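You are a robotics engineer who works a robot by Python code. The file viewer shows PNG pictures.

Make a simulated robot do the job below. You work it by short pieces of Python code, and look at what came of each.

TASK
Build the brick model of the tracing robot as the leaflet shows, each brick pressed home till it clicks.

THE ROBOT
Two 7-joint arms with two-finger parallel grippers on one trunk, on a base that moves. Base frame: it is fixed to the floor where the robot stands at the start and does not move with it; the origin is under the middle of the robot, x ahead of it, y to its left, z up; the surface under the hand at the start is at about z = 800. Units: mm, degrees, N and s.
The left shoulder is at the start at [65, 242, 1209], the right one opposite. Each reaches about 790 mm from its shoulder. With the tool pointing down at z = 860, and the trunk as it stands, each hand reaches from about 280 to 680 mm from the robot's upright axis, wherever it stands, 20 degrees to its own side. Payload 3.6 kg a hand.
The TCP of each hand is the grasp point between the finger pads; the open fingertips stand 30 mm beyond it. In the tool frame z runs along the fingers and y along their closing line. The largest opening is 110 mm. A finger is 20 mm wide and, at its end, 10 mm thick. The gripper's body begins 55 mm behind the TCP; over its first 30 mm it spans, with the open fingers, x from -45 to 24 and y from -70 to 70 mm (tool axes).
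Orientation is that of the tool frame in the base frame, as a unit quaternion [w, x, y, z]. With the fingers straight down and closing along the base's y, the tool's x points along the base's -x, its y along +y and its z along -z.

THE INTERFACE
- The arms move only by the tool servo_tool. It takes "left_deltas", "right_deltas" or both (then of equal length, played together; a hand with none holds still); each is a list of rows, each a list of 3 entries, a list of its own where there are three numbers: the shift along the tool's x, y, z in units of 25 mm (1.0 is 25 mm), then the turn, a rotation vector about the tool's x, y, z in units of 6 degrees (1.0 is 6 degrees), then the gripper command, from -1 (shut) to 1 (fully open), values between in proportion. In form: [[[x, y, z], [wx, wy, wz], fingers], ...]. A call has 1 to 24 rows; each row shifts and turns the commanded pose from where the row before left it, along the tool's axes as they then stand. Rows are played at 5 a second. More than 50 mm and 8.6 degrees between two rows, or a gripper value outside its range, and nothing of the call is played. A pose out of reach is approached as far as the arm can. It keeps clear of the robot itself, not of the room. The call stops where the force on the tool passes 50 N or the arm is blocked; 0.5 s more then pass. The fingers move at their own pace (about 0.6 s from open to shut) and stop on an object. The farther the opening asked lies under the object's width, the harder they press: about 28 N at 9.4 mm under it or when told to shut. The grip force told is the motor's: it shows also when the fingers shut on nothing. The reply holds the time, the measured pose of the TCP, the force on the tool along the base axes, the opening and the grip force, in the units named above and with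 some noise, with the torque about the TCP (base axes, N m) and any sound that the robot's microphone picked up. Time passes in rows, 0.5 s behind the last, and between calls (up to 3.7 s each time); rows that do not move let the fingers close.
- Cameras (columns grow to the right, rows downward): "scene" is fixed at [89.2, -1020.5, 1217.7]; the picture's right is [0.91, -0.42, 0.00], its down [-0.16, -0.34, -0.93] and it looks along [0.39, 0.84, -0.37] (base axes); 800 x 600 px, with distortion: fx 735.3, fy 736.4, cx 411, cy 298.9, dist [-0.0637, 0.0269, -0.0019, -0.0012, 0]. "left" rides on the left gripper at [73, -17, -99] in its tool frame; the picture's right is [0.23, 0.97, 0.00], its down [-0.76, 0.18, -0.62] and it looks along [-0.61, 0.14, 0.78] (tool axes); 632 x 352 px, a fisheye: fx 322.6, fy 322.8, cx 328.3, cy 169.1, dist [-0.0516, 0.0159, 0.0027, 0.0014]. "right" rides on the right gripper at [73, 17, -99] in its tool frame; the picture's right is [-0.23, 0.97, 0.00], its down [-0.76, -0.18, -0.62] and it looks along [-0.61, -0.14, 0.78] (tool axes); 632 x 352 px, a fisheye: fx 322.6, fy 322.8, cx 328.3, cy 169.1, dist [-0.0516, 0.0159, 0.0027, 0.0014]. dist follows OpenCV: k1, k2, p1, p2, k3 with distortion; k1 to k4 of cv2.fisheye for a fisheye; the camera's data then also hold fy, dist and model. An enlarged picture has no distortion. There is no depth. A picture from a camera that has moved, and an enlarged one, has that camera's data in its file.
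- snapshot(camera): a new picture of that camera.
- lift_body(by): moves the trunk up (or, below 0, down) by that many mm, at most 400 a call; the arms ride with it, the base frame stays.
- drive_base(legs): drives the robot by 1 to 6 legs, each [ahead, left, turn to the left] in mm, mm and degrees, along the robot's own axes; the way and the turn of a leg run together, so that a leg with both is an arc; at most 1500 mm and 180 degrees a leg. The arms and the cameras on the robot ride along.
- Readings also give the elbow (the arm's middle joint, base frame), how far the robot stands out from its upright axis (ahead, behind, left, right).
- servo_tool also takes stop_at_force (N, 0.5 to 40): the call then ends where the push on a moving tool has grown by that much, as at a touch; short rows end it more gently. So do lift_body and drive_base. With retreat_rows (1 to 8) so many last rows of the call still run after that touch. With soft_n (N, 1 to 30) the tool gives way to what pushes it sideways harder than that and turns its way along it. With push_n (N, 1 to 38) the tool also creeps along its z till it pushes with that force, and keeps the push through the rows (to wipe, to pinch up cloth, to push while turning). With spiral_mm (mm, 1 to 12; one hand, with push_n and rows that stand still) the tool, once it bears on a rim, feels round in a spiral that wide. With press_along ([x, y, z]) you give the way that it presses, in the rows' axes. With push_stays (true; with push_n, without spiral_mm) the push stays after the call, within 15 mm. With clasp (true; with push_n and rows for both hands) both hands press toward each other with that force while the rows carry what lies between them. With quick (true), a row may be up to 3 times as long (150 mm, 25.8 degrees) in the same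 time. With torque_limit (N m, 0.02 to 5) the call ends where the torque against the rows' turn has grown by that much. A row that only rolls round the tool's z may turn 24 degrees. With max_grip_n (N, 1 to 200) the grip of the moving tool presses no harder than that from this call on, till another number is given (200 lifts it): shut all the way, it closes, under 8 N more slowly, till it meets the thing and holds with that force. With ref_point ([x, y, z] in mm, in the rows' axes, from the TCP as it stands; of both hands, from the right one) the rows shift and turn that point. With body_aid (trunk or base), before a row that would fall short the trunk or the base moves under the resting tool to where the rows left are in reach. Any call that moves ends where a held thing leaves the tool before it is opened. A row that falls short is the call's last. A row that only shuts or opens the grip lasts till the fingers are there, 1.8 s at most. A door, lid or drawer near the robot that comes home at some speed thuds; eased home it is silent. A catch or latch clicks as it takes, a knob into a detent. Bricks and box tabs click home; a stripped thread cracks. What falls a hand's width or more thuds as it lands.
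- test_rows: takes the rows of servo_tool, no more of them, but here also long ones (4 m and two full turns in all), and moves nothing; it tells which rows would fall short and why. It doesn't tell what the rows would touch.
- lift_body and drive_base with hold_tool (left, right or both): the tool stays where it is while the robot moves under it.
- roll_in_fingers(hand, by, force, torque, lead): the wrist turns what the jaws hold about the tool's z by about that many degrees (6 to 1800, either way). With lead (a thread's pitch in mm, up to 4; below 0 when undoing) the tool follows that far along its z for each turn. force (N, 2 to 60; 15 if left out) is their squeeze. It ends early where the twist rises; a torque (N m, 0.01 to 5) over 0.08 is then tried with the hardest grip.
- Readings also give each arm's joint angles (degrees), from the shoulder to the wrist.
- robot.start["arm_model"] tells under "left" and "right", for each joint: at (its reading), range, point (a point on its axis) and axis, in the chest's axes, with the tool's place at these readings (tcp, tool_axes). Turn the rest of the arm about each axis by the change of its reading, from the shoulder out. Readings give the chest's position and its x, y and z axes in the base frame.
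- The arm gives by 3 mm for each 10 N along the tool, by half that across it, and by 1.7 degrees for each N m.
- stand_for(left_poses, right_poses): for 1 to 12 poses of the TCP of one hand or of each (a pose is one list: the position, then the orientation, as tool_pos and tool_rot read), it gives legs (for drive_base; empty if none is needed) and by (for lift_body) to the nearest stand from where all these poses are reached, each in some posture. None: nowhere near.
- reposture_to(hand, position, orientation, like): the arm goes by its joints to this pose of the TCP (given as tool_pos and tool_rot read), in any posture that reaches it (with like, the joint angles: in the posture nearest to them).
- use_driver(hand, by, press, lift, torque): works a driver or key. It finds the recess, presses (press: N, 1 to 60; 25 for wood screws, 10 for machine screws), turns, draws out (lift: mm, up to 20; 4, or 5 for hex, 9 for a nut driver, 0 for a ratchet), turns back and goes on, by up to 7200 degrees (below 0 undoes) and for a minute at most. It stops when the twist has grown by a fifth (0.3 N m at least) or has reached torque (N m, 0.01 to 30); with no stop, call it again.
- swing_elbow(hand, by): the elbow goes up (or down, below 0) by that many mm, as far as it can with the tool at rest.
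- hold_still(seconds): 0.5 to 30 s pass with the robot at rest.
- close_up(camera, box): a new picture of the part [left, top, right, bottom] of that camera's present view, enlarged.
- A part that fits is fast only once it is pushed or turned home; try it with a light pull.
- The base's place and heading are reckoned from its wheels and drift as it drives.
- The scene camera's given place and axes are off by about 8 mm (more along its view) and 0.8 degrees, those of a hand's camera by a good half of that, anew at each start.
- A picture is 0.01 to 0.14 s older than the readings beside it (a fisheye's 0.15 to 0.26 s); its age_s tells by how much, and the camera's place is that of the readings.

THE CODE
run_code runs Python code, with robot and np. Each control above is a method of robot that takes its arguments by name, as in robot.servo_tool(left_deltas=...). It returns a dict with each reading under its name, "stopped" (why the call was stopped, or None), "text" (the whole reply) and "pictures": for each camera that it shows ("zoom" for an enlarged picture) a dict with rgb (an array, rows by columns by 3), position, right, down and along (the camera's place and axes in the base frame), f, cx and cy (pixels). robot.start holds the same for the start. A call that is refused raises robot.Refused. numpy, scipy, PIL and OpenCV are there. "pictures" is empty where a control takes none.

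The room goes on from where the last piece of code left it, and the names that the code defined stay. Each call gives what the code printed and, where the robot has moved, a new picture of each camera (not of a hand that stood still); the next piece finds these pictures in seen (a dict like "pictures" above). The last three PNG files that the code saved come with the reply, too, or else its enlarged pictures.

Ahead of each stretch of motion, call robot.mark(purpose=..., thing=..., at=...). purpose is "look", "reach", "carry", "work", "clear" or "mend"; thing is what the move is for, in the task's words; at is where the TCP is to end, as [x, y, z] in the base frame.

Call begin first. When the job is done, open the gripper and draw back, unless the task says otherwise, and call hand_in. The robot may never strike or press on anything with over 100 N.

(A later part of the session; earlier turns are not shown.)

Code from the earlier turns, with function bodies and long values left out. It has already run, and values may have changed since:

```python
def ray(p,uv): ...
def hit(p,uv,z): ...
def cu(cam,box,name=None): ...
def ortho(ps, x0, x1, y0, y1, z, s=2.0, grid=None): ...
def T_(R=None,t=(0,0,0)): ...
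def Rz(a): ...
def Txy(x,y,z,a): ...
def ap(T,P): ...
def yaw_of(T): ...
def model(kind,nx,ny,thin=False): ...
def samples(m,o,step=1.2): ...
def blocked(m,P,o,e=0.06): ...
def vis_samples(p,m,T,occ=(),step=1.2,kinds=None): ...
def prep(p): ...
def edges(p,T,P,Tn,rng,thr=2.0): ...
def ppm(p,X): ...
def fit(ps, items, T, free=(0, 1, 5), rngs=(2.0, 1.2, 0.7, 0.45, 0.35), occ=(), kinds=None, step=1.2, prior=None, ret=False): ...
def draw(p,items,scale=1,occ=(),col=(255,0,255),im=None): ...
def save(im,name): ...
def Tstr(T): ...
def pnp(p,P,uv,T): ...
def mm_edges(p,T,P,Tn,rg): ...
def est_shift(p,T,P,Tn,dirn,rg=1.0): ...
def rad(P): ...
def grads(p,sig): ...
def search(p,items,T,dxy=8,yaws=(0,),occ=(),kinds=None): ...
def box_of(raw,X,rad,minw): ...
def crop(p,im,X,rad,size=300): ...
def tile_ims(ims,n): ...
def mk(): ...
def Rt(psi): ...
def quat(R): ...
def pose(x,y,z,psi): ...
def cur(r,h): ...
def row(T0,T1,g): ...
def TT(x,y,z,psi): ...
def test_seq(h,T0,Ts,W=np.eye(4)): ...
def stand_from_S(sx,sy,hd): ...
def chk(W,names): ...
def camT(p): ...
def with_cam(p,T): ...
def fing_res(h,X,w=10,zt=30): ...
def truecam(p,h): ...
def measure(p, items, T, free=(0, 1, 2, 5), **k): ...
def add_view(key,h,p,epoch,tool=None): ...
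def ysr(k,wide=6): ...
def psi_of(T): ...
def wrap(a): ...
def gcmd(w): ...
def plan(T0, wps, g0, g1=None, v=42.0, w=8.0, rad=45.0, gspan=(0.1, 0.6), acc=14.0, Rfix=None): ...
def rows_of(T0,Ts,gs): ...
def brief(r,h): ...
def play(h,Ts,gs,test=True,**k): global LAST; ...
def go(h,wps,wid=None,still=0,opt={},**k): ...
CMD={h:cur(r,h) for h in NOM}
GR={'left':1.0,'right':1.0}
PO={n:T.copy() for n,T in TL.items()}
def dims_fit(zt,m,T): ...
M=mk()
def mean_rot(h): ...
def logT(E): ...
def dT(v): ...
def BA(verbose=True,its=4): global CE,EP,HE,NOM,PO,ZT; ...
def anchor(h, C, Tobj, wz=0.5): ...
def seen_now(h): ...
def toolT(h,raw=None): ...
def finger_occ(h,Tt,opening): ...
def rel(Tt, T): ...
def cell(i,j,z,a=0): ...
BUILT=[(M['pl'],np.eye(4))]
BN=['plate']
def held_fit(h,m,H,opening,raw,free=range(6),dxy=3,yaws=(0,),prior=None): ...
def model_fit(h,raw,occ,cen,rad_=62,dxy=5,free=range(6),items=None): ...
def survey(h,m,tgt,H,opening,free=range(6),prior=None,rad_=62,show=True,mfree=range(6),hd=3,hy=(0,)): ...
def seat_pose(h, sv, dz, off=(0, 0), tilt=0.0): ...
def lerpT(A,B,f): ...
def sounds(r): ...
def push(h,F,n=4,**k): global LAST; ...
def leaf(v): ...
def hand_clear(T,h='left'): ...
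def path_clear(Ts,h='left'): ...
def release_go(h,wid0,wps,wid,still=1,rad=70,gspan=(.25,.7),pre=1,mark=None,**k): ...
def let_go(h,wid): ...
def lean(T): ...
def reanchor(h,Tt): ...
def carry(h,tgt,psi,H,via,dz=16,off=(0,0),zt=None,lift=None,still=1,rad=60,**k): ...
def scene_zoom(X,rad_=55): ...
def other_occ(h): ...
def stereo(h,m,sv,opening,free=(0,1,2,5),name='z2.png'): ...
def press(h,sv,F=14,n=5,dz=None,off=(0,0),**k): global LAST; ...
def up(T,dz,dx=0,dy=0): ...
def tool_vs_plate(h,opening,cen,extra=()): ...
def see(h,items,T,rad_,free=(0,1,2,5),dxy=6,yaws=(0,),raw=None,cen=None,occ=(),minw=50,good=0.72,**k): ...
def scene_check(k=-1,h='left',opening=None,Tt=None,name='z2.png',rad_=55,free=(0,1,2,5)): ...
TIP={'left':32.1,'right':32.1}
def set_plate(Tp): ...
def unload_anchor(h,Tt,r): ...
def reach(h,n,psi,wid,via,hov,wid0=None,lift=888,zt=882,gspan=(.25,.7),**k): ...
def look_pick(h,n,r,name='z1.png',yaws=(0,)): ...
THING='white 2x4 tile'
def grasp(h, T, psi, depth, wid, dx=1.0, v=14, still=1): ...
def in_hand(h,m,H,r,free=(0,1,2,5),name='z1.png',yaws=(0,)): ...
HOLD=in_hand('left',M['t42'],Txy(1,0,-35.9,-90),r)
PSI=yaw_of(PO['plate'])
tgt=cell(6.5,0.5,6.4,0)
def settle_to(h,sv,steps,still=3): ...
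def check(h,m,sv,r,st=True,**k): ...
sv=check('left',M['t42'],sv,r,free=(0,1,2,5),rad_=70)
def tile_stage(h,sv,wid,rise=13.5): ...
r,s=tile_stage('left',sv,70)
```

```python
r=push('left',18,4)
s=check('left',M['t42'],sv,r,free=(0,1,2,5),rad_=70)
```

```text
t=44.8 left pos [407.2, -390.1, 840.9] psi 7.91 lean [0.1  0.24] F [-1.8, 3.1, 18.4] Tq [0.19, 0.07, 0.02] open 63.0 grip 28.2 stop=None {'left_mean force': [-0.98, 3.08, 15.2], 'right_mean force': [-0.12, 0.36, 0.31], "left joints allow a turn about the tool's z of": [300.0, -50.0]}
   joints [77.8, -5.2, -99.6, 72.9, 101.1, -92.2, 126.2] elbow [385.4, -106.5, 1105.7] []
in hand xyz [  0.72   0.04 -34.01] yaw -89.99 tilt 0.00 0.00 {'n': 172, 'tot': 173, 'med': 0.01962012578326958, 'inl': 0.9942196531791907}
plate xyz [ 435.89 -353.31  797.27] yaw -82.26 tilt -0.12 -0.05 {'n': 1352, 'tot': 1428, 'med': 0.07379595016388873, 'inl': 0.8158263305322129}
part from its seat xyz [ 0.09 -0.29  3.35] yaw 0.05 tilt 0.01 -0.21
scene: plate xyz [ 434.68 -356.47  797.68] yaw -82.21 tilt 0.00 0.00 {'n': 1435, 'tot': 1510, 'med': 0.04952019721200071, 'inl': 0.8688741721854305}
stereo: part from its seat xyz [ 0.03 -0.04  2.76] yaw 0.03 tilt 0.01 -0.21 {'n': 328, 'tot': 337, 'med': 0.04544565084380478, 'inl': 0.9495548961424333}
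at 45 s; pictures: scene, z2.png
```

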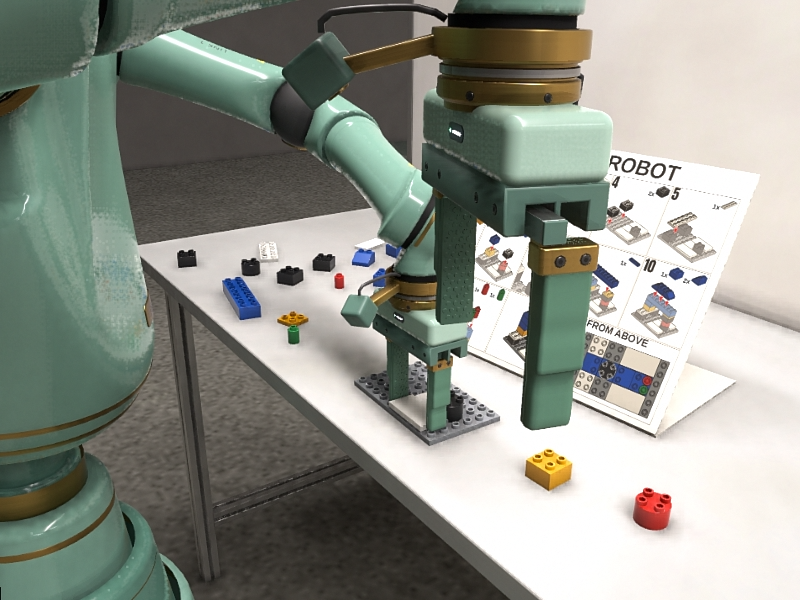

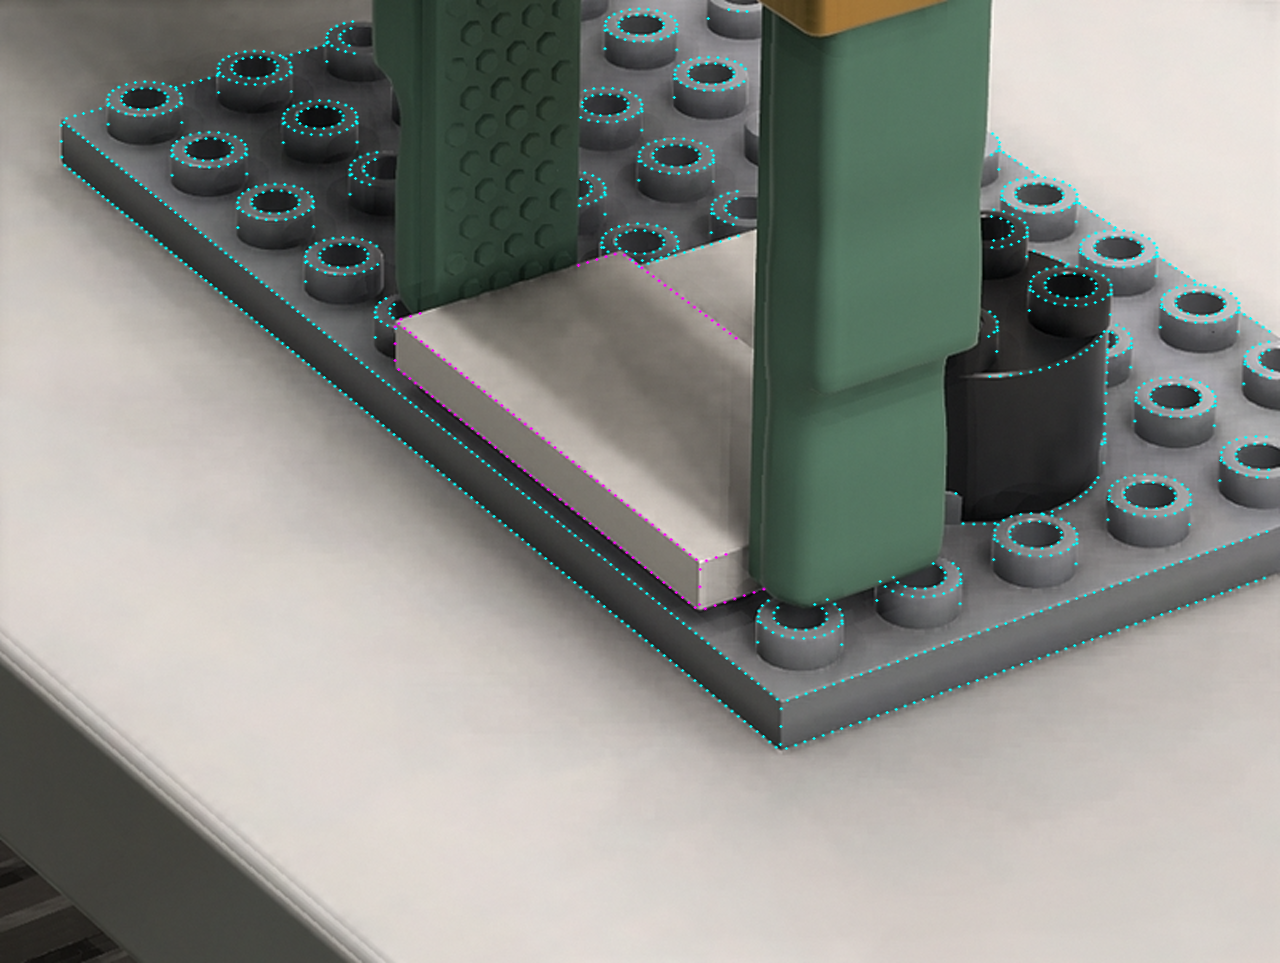

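```python
def tile_release(h,s,r,wid,clear=9):
    rise=clear+0.45*r[h+'_contact_force'][2]
    reanchor(h,s['Tt']); T0=CMD[h].copy(); g=gcmd(wid); set_plate(s['Tp'])
    robot.mark(purpose='work',thing='press the '+THING+' home with the fingertips',at=list(T0[:3,3]+[0,0,2]))
    r=play(h,[T0,up(T0,rise*.6),up(T0,rise)],[g]*3,test=False)
    print('rose by',r[h+'_tool_pos'][2]-T0[2,3]); return r
r=tile_release('left',s,r,70)
z=cu('scene',[380,360,480,435],'z2.png')
```

```text
t=46.1 left pos [407.6, -390.1, 850.9] psi 7.91 lean [-0.02  0.34] F [0.0, -0.3, 0.0] Tq [-0.01, 0.03, 0.01] open 69.8 grip 0.0 stop=None {"left joints allow a turn about the tool's z of": [300.0, -70.0]}
   joints [79.1, -4.7, -99.3, 74.5, 102.3, -93.2, 127.4] elbow [390.8, -108.0, 1107.9]
rose by 9.764003149286282
at 46 s; pictures: scene, left, z2.png
```

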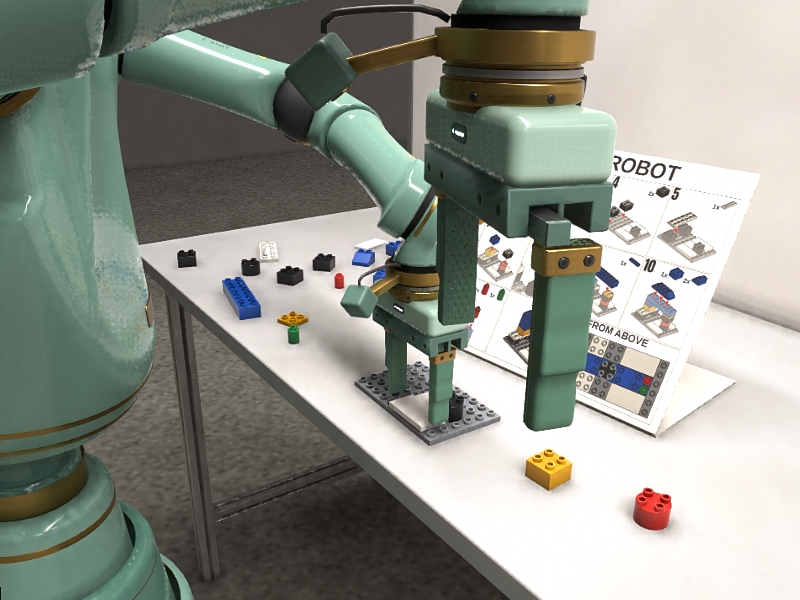

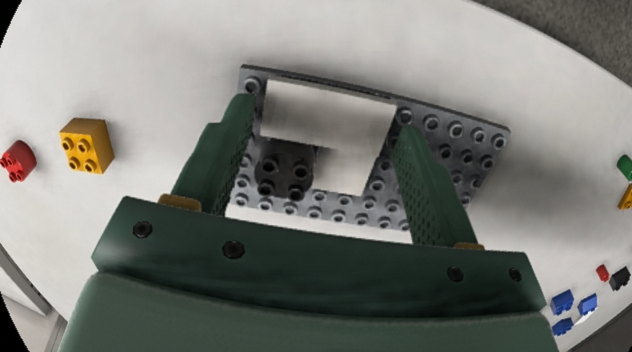

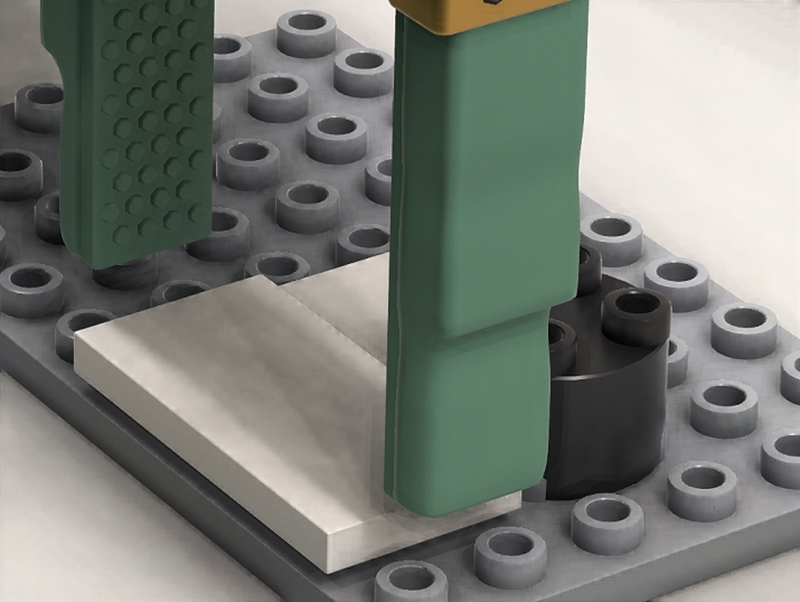

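```python
def tip_press(h,F=26,wid=22,dz=3.5):
    T0=CMD[h].copy(); g=gcmd(wid)
    r=play(h,[T0,up(T0,-dz)],[g,g],test=False)
    return push(h,F,6)
r=tip_press('left')
BUILT.append((M['t42'],tgt)); BN.append('tileA')
Ts_=scene_check()
```

```text
t=47.3 left pos [407.4, -390.2, 848.8] psi 7.91 lean [-0.02  0.34] F [0.6, 0.0, 0.7] Tq [0.01, 0.01, -0.03] open 21.6 grip 0.0 stop=None {"left joints allow a turn about the tool's z of": [300.0, -70.0]}
   joints [78.7, -4.8, -99.5, 74.2, 102.0, -92.9, 127.2] elbow [386.5, -108.9, 1105.0]
t=48.7 left pos [408.3, -390.1, 842.2] psi 7.91 lean [0.1  0.24] F [-3.0, 2.4, 25.8] Tq [0.15, 0.07, 0.01] open 21.6 grip 0.0 stop=None {'left_mean force': [-1.92, 2.09, 17.16], 'right_mean force': [0.25, 0.14, -0.04], "left joints allow a turn about the tool's z of": [290.0, -50.0], 'heard': 'click'}
   joints [77.9, -5.2, -99.5, 72.8, 101.1, -92.3, 126.1] elbow [384.8, -110.1, 1104.3] ['heard: click']
scene: plate xyz [ 434.76 -357.06  797.79] yaw -82.22 tilt 0.00 0.00 0.87 | height over the seat -0.05 {'n': 171, 'tot': 173, 'med': 0.050577861679097495, 'inl': 0.9826589595375722}
at 49 s; pictures: scene, left, z2.png
```

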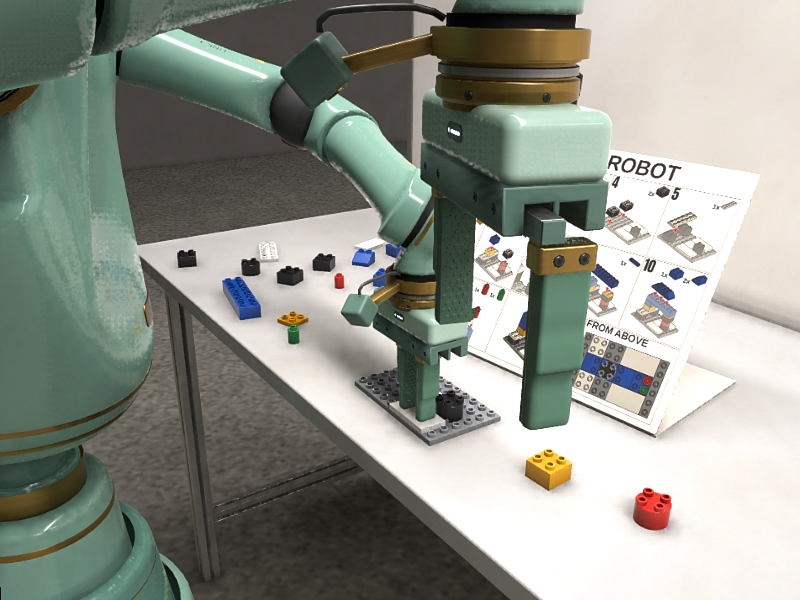

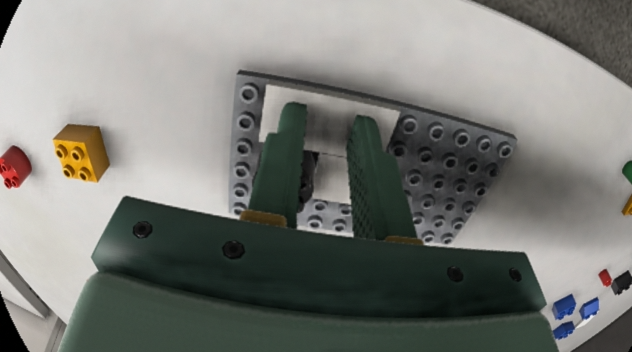

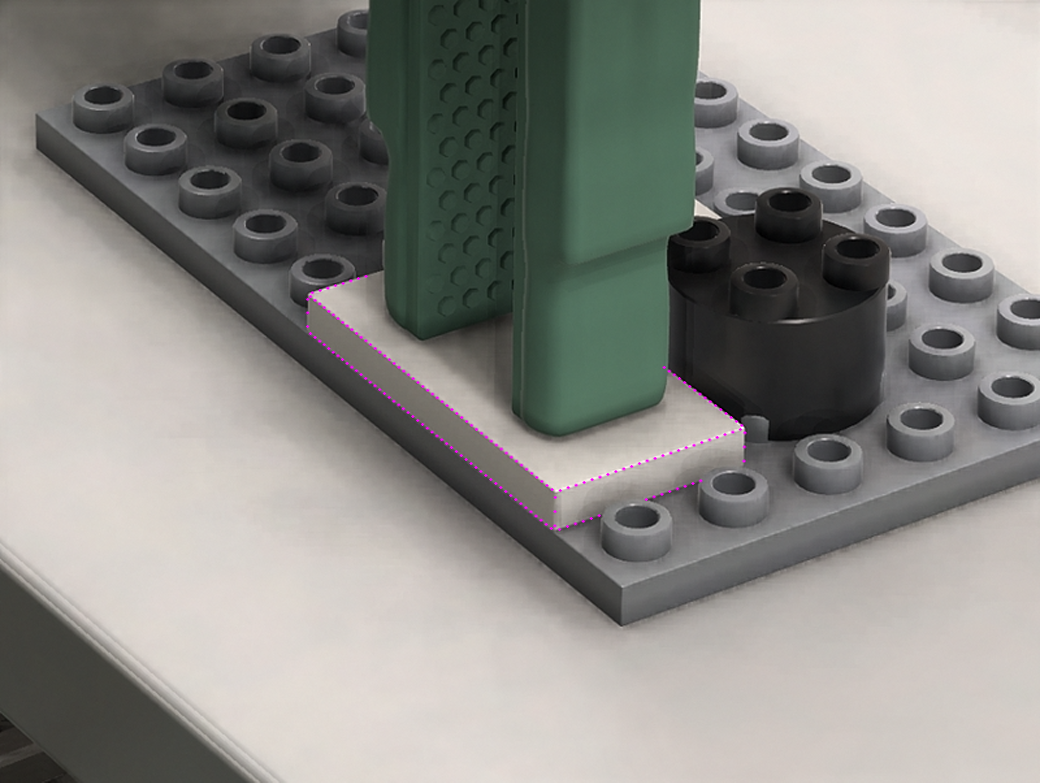

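```python
Tt=toolT('left'); unload_anchor('left',Tt,r); THING='second white 2x4 tile'
r=reach('left','tileB',yaw_of(PO['tileB'])-90,84,[(405,-80,892,-25)],56,lift=900)
T,zt,m,Tt=look_pick('left','tileB',r)
```

```text
rows 21 leaflet clearance 90
t=53.6 left pos [613.2, 231.9, 851.8] psi -61.59 lean [ 0.1  -0.06] F [-0.4, 0.4, -0.8] Tq [0.01, 0.0, -0.03] open 83.7 grip 0.1 stop=None {'left_mean force': [0.26, 0.03, 0.28], 'right_mean force': [-0.12, 0.13, 0.2], "left joints allow a turn about the tool's z of": [130.0, -220.0]}
   joints [72.8, 52.7, -79.3, 41.2, 112.4, -87.0, -39.3] elbow [339.9, 190.5, 1128.6]
tileB xyz [613.57 229.24 797.48] yaw 28.31 tilt 0.00 0.00 {'n': 201, 'tot': 207, 'med': 0.020938543335407987, 'inl': 0.927536231884058} 
 from hand xyz [  3.86  -0.94 -54.1 ] yaw 89.91 tilt -0.12 -0.06 tool [612.689 233.079 851.586] cmd [612.832 229.411 852.983]
at 54 s; pictures: scene, left, z1.png
```

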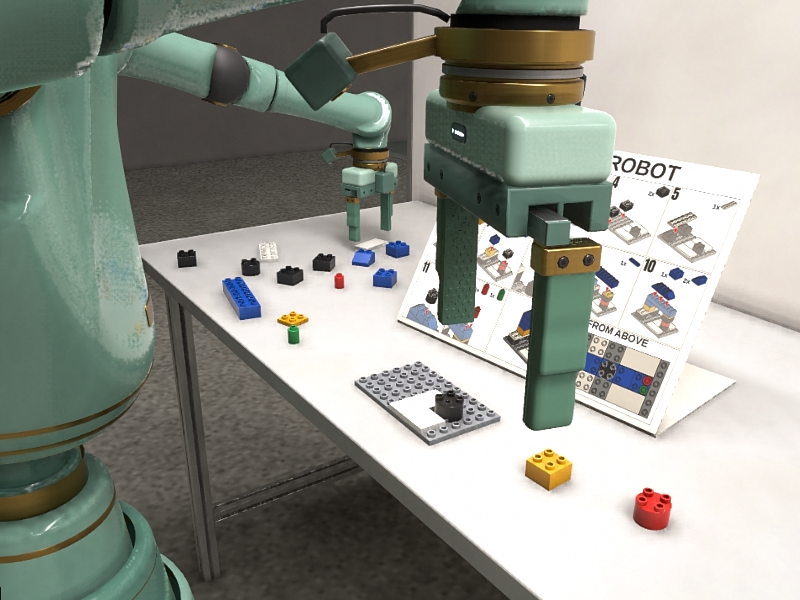

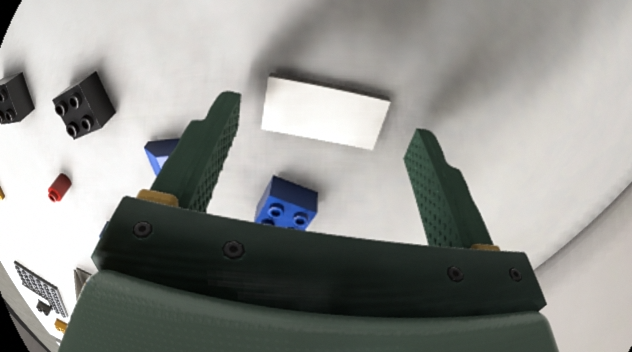

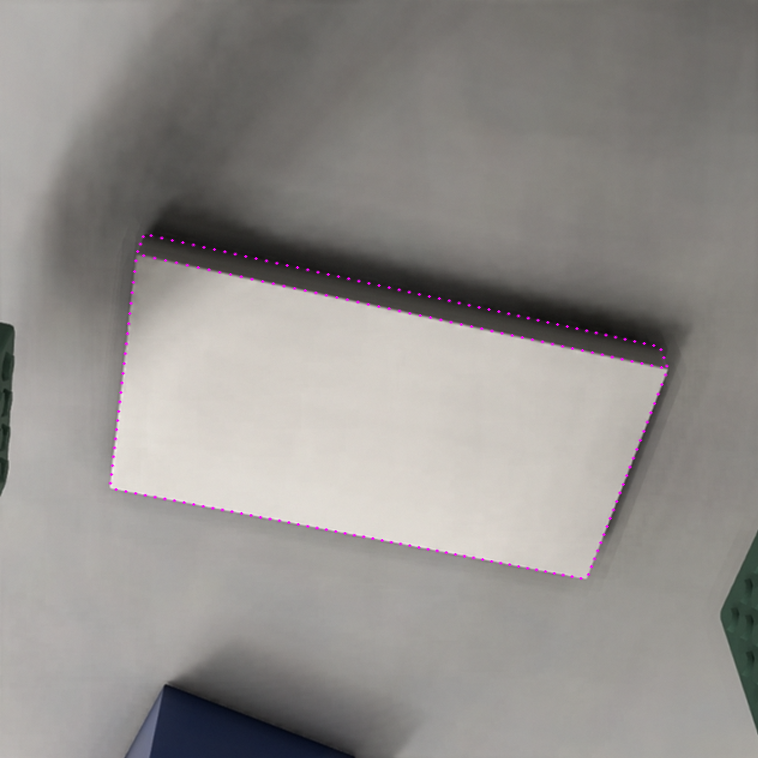

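```python
r=grasp('left',T,yaw_of(T)-90,36.6,72)
HOLD=in_hand('left',M['t42'],Txy(1,0,-35.9,90),r)
```

```text
t=55.6 left pos [613.8, 229.9, 834.5] psi -61.75 lean [ 0.1  -0.06] F [0.4, -0.5, 1.1] Tq [-0.03, 0.01, -0.02] open 62.9 grip 27.9 stop=None {'left_mean force': [-0.12, -0.05, 0.05], 'right_mean force': [0.06, -0.03, 0.19], "left joints allow a turn about the tool's z of": [130.0, -220.0]}
   joints [71.1, 50.3, -78.6, 37.5, 111.8, -84.9, -41.9] elbow [345.7, 179.8, 1117.4]
in hand xyz [  0.53   0.13 -36.29] yaw 89.87 tilt 0.00 0.00 {'n': 172, 'tot': 173, 'med': 0.02006351273668091, 'inl': 0.953757225433526}
at 56 s; pictures: scene, left, z1.png
```

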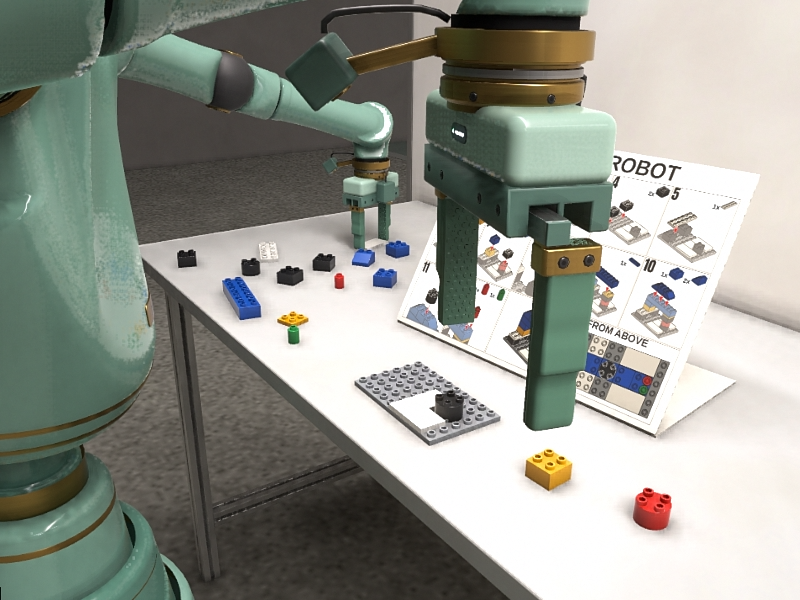

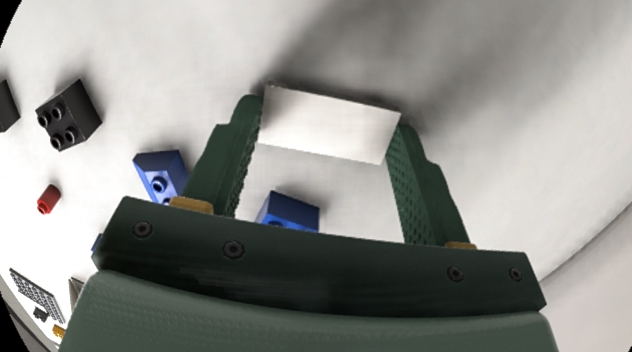

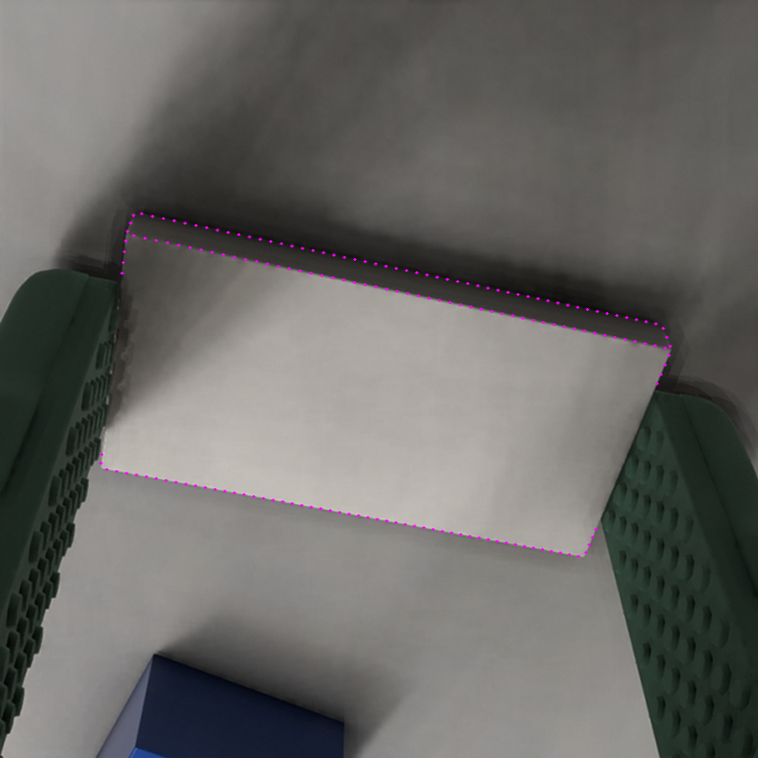

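```python
PSI=yaw_of(PO['plate']); tgt=cell(6.5,4.5,6.4,180)
r=carry('left',tgt,PSI+90,HOLD,[(415,-80,892,-25)],dz=13,off=(0,5),still=3,lift=892,zt=890)
sv=survey('left',M['t42'],tgt,HOLD,r['left_opening'],free=(0,1,2,5),rad_=70); sv['CMD']=CMD['left'].copy(); print(sv['Tt'][:3,3],CMD['left'][:3,3])
T2,E=stereo('left',M['t42'],sv,63)
```

```text
rows 21 leaflet clearance 64
t=60.5 left pos [475.3, -381.8, 854.6] psi 7.91 lean [-0.01  0.11] F [0.1, 0.6, -0.2] Tq [-0.03, 0.0, 0.03] open 62.8 grip 26.8 stop=None {'left_mean force': [0.14, -0.18, 0.0], 'right_mean force': [0.12, 0.22, -0.08], "left joints allow a turn about the tool's z of": [280.0, -60.0]}
   joints [80.1, -5.6, -96.8, 60.4, 105.0, -92.2, 113.0] elbow [389.9, -113.3, 1114.7]
in hand xyz [  0.5   -0.02 -36.37] yaw 89.82 tilt 0.00 0.00 {'n': 169, 'tot': 172, 'med': 0.019575930394887624, 'inl': 0.9825581395348837}
plate xyz [ 435.23 -354.02  798.2 ] yaw -82.29 tilt -0.11 0.10 {'n': 1313, 'tot': 1384, 'med': 0.059513695166264084, 'inl': 0.8417630057803468}
part from its seat xyz [-1.44 -3.82 14.7 ] yaw -0.14 tilt 0.02 0.30
[ 474.794 -382.26   855.806] [ 476.355 -380.235  852.67 ]
scene: plate xyz [ 434.78 -356.64  797.72] yaw -82.21 tilt 0.00 0.00 {'n': 1834, 'tot': 1871, 'med': 0.061526053725290755, 'inl': 0.8925708177445216}
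stereo: part from its seat xyz [-1.26 -3.98 14.35] yaw -0.14 tilt 0.02 0.30 {'n': 361, 'tot': 362, 'med': 0.04416083347287082, 'inl': 0.8812154696132597}
at 61 s; pictures: scene, left, z1.png, z2.png
```

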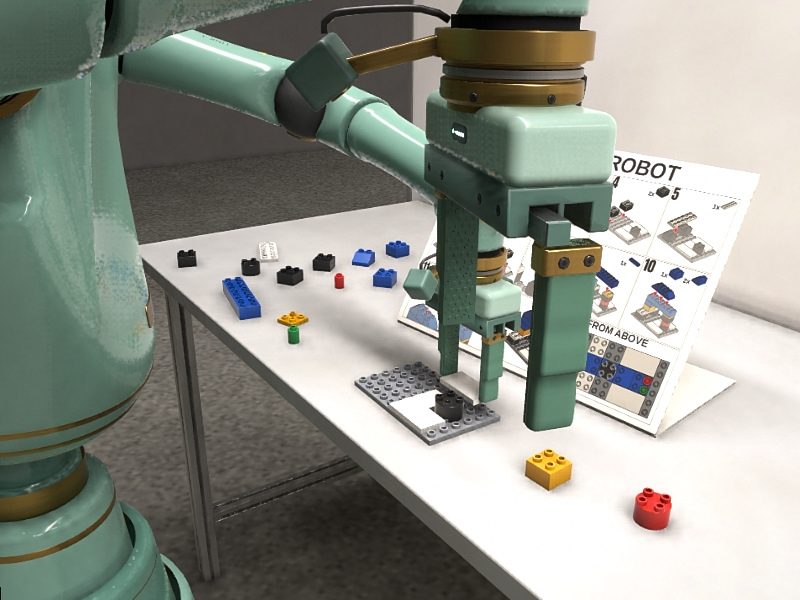

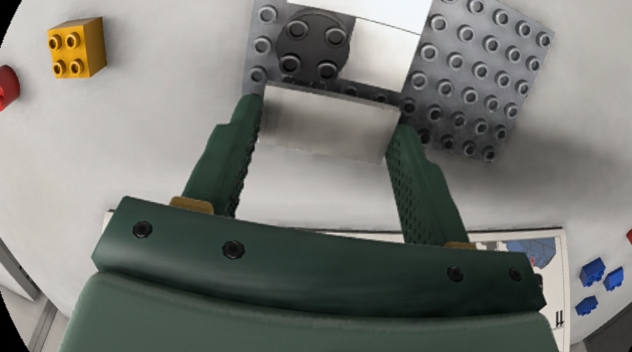

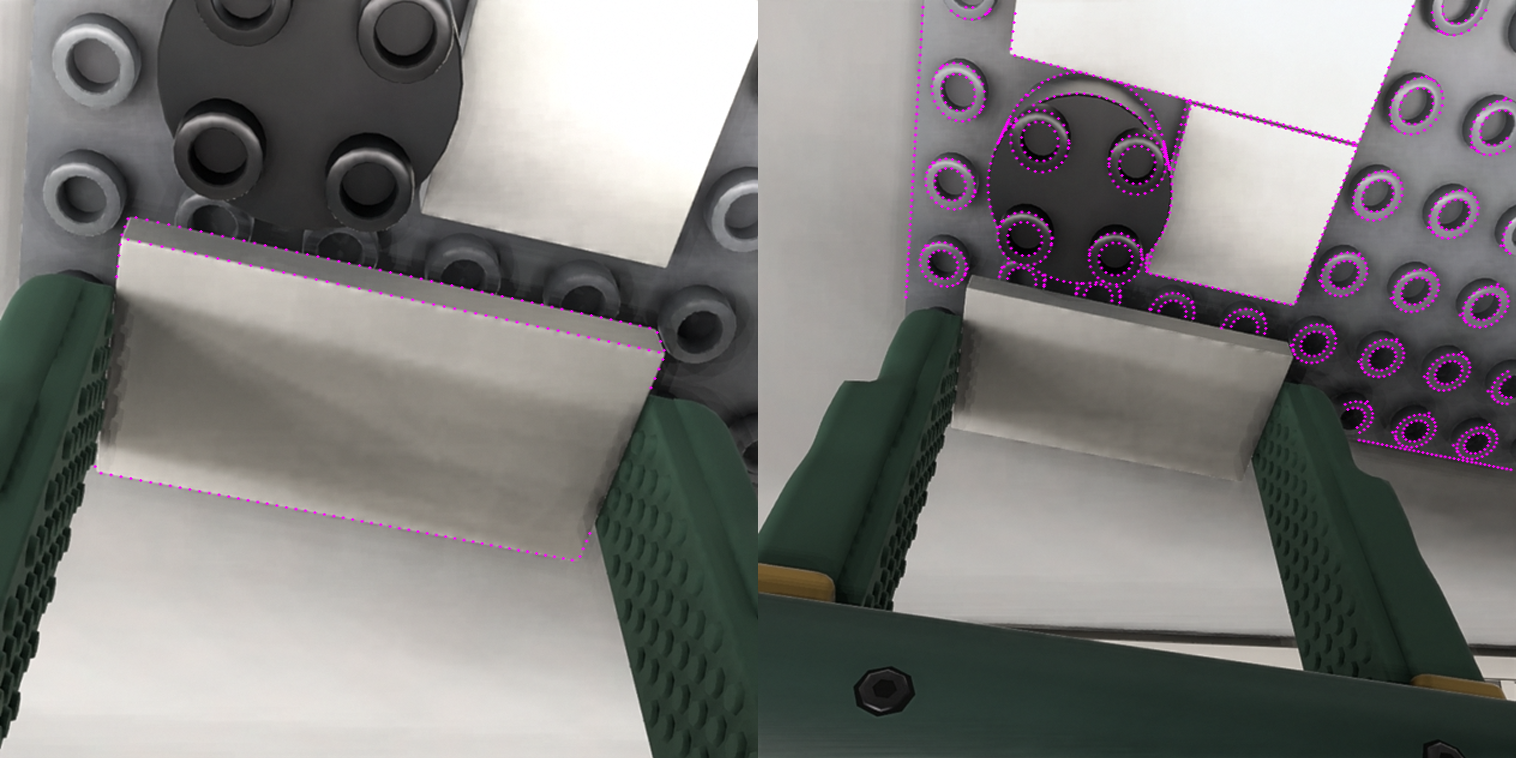

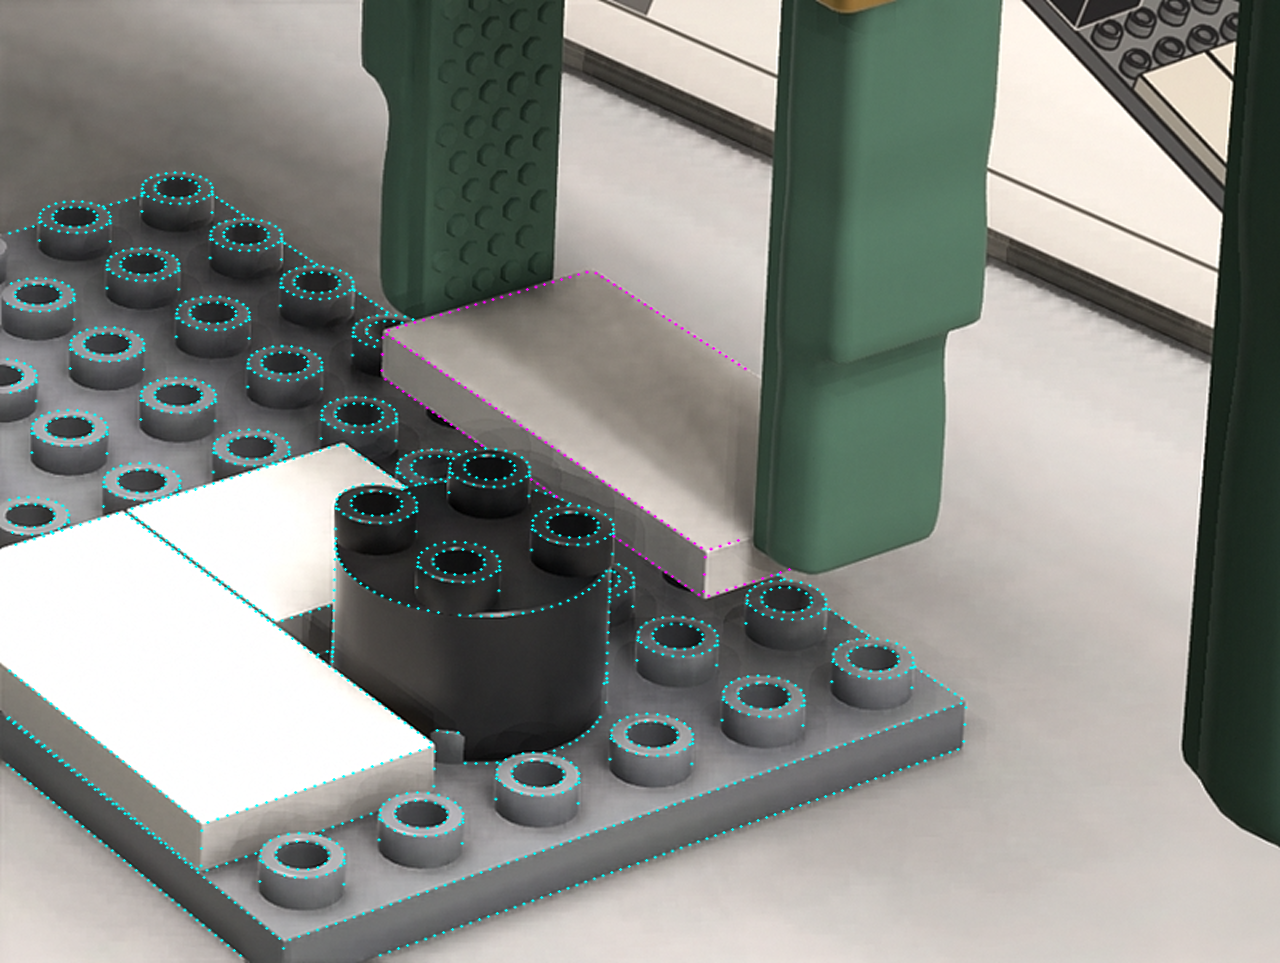

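```python
def use_stereo(sv,T2,E): sv['T']=T2; sv['E']=E
use_stereo(sv,T2,E); set_plate(sv['Tp'])
r=settle_to('left',sv,[(10.5,(-.6,-2.4)),(7.2,(-.1,-1.0)),(5.8,(0,-.35))])
sv=check('left',M['t42'],sv,r,free=(0,1,2,5),rad_=70)
```

```text
t=61.8 left pos [472.5, -380.8, 846.7] psi 7.91 lean [-0.02  0.23] F [0.6, -0.3, -0.4] Tq [0.03, 0.02, 0.02] open 62.8 grip 27.4 stop=None {'left_mean force': [0.05, -0.23, -0.26], 'right_mean force': [-0.01, -0.12, 0.13], "left joints allow a turn about the tool's z of": [280.0, -60.0]}
   joints [79.1, -5.6, -97.1, 60.3, 104.0, -91.3, 112.8] elbow [387.8, -113.3, 1109.3]
in hand xyz [  0.5    0.01 -36.34] yaw 89.84 tilt 0.00 0.00 {'n': 145, 'tot': 172, 'med': 0.025357948902057226, 'inl': 0.813953488372093}
plate xyz [ 435.01 -354.51  796.88] yaw -82.27 tilt -0.22 -0.01 {'n': 1225, 'tot': 1307, 'med': 0.06319000367493981, 'inl': 0.8255547054322877}
part from its seat xyz [ 0.18 -1.21  5.84] yaw -0.10 tilt 0.02 0.27
scene: plate xyz [ 434.63 -356.94  797.84] yaw -82.23 tilt 0.00 0.00 {'n': 1748, 'tot': 1789, 'med': 0.06298119672004127, 'inl': 0.9016210173281163}
stereo: part from its seat xyz [ 0.17 -1.21  5.79] yaw -0.14 tilt 0.02 0.27 {'n': 248, 'tot': 250, 'med': 0.044148890818959265, 'inl': 0.916}
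at 62 s; pictures: scene, left, z2.png
```

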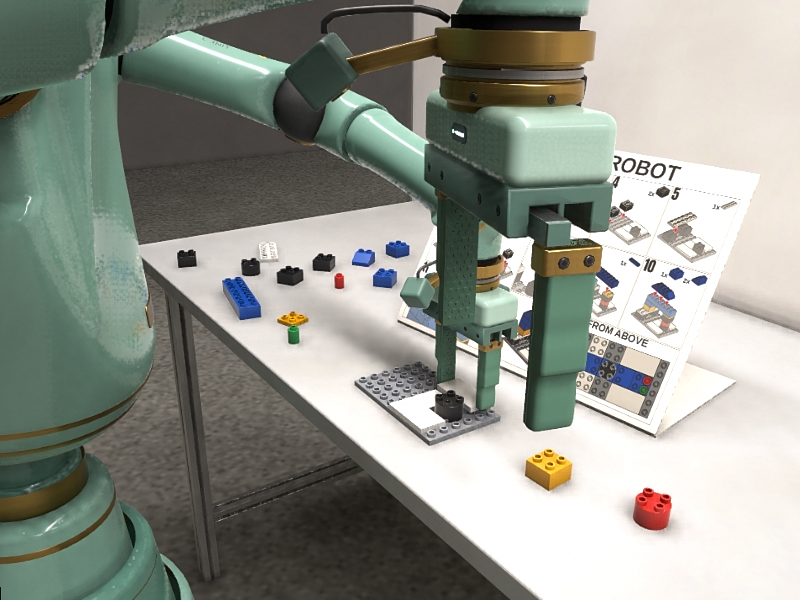

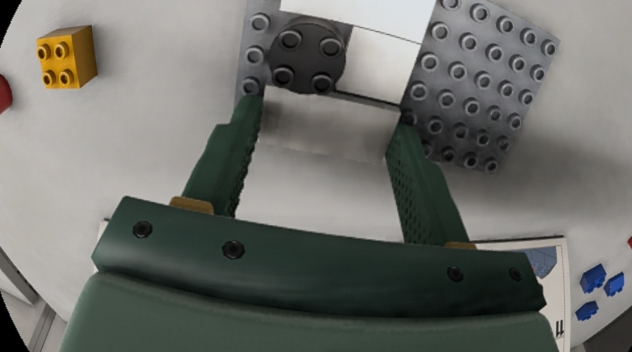

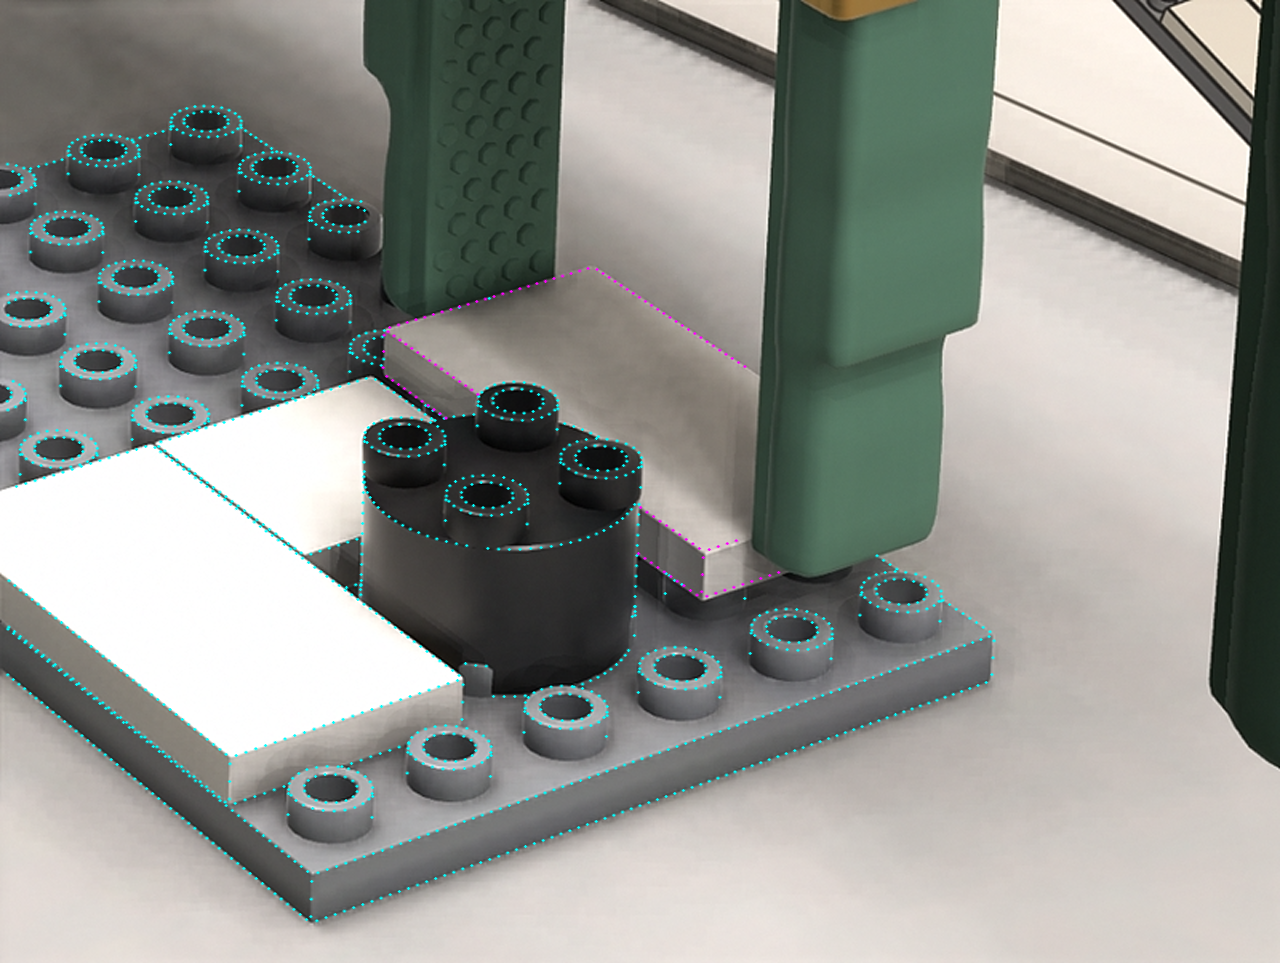

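```python
r=settle_to('left',sv,[(5.0,(0,0))],still=3)
sv=check('left',M['t42'],sv,r,st=False,free=(0,1,2,5),rad_=70)
assert np.abs(sv['E'][:2,3]).max()<0.75
r=press('left',sv,26,6)
s=check('left',M['t42'],sv,r,free=(0,1,2,5),rad_=70)
```

```text
t=62.7 left pos [471.6, -381.1, 846.7] psi 7.91 lean [-0.02  0.23] F [-0.8, -0.2, -0.1] Tq [-0.01, -0.01, -0.01] open 62.8 grip 27.3 stop=None {'left_mean force': [-0.09, -0.04, -0.02], 'right_mean force': [0.25, -0.22, -0.11], "left joints allow a turn about the tool's z of": [280.0, -60.0]}
   joints [79.1, -5.5, -97.3, 60.7, 103.9, -91.3, 113.2] elbow [385.5, -112.2, 1109.3]
in hand xyz [  0.53   0.   -36.39] yaw 89.85 tilt 0.00 0.00 {'n': 139, 'tot': 172, 'med': 0.026573247643271014, 'inl': 0.7790697674418605}
plate xyz [ 435.36 -353.78  797.95] yaw -82.24 tilt -0.05 0.09 {'n': 1205, 'tot': 1260, 'med': 0.05885247670809918, 'inl': 0.8611111111111112}
part from its seat xyz [0.07 0.31 5.42] yaw -0.14 tilt 0.07 0.27
t=64.1 left pos [471.7, -381.2, 839.6] psi 7.91 lean [ 0.24 -0.1 ] F [-0.1, 3.8, 25.5] Tq [0.16, 0.01, 0.04] open 62.8 grip 27.9 stop=None {'left_mean force': [-0.5, 3.34, 19.41], 'right_mean force': [-0.19, -0.01, 0.03], "left joints allow a turn about the tool's z of": [280.0, -60.0], 'heard': 'click'}
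   joints [78.3, -6.2, -97.2, 59.1, 103.0, -90.7, 112.2] elbow [384.6, -115.9, 1106.0] ['heard: click']
in hand xyz [  0.43   0.03 -35.97] yaw 89.75 tilt 0.00 0.00 {'n': 110, 'tot': 172, 'med': 0.027116401133927635, 'inl': 0.627906976744186}
plate xyz [ 434.27 -353.01  797.51] yaw -82.15 tilt 0.04 -0.10 {'n': 1186, 'tot': 1245, 'med': 0.06015781642495023, 'inl': 0.8481927710843373}
part from its seat xyz [-0.03  0.21  0.68] yaw -0.28 tilt 0.11 -0.02
scene: plate xyz [ 434.6  -357.15  797.77] yaw -82.18 tilt 0.00 0.00 {'n': 1725, 'tot': 1762, 'med': 0.05859624311272247, 'inl': 0.9018161180476731}
stereo: part from its seat xyz [-0.06  0.05  0.44] yaw -0.25 tilt 0.11 -0.02 {'n': 169, 'tot': 178, 'med': 0.05361557949540544, 'inl': 0.8314606741573034}
at 64 s; pictures: scene, left, z2.png
```

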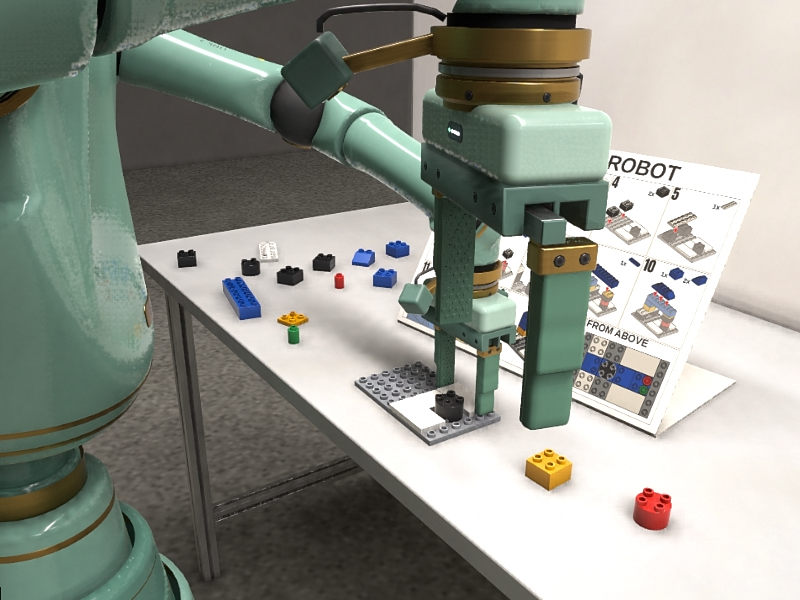

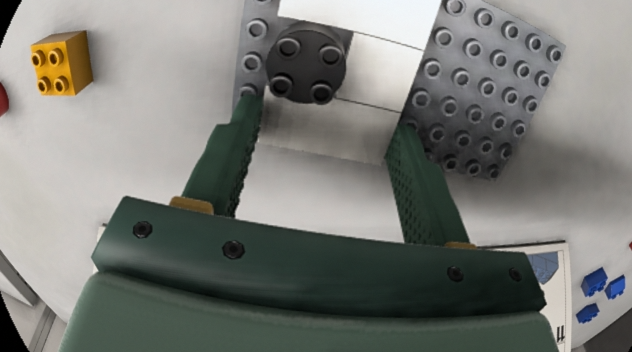

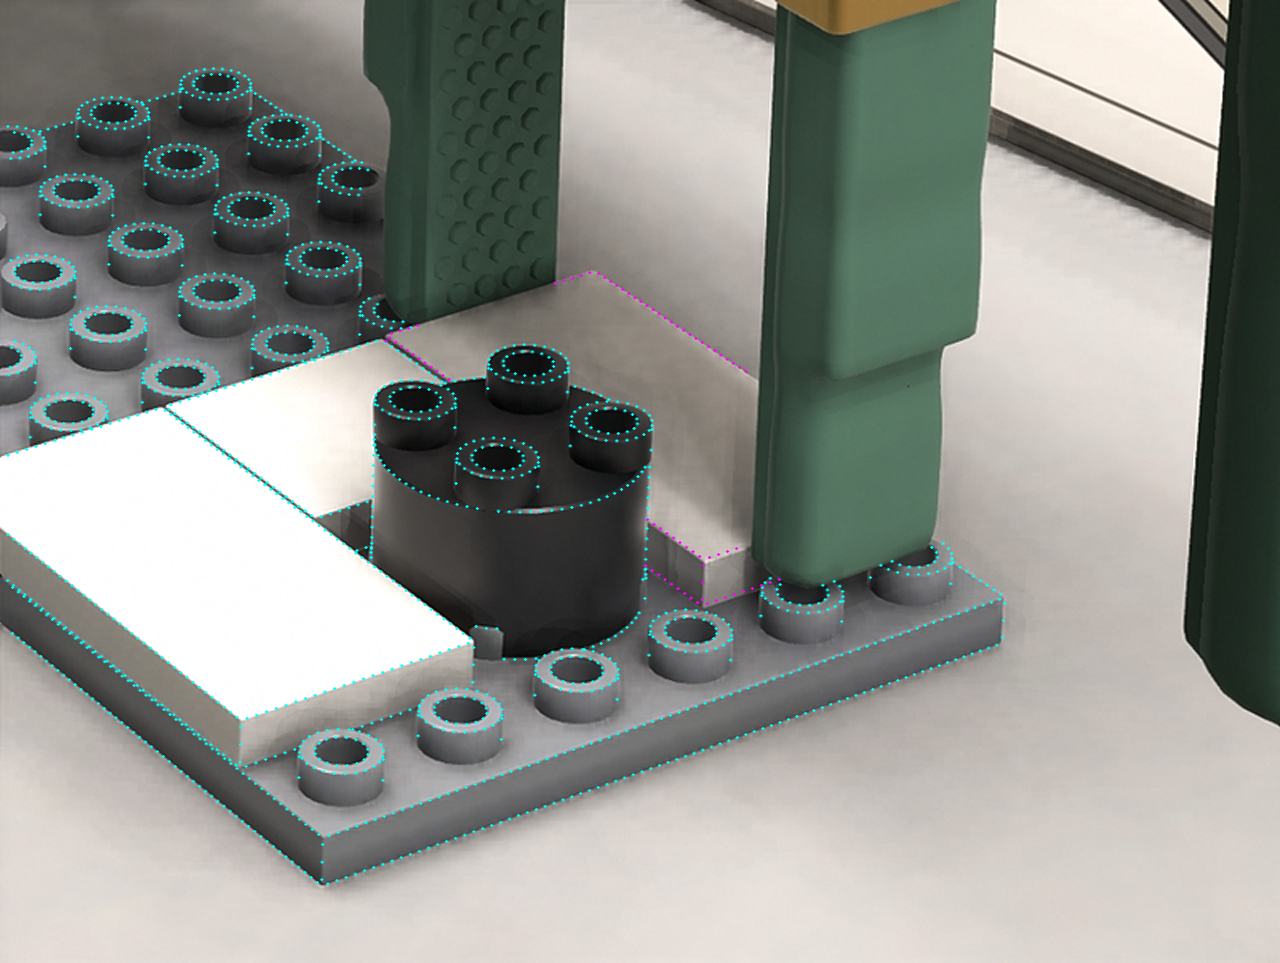

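```python
BUILT.append((M['t42'],tgt)); BN.append('tileB'); set_plate(s['Tp']); unload_anchor('left',s['Tt'],r)
r=let_go('left',71)
Ts_=scene_check()
raw=seen_now('left'); Tt=toolT('left',raw); occ=finger_occ('left',Tt@T_(None,(-1,0,2)),71)
Tp,info,o,zp=model_fit('left',raw,occ,ap(PO['plate']@tgt,[0,10,0]),50); print(Tstr(Tp),info)
T,info=fit(zp,M['t42'],Tp@tgt,(2,),occ=occ+[(m,Tp@Tr) for m,Tr in BUILT[1:-1]],rngs=(.8,.5,.35)); print((np.linalg.inv(Tp@tgt)@T)[2,3],info)
save(draw(zp,[(m,Tp@Tr) for m,Tr in BUILT],1.6,occ=occ),'z1.png')
```

```text
t=65.8 left pos [473.1, -383.2, 841.5] psi 7.91 lean [0.34 0.02] F [-0.6, -0.2, 1.3] Tq [0.06, 0.03, 0.03] open 70.7 grip 0.6 stop=None {'left_mean force': [-0.02, 0.54, 1.35], 'right_mean force': [-0.16, 0.21, 0.28], "left joints allow a turn about the tool's z of": [280.0, -60.0]}
   joints [78.3, -6.1, -97.1, 59.3, 103.0, -90.7, 112.2] elbow [386.8, -116.6, 1105.5]
scene: plate xyz [ 435.58 -356.98  797.79] yaw -82.32 tilt 0.00 0.00 0.9 | height over the seat 0.38 {'n': 98, 'tot': 100, 'med': 0.09974185436409908, 'inl': 0.71}
xyz [ 436.68 -355.79  797.45] yaw -82.24 tilt -0.09 0.05 {'n': 1050, 'tot': 1092, 'med': 0.06341787619586133, 'inl': 0.9029304029304029}
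0.18913330952420893 {'n': 130, 'tot': 130, 'med': 0.057817146366256005, 'inl': 1.0}
at 66 s; pictures: scene, left, z2.png, z1.png
```

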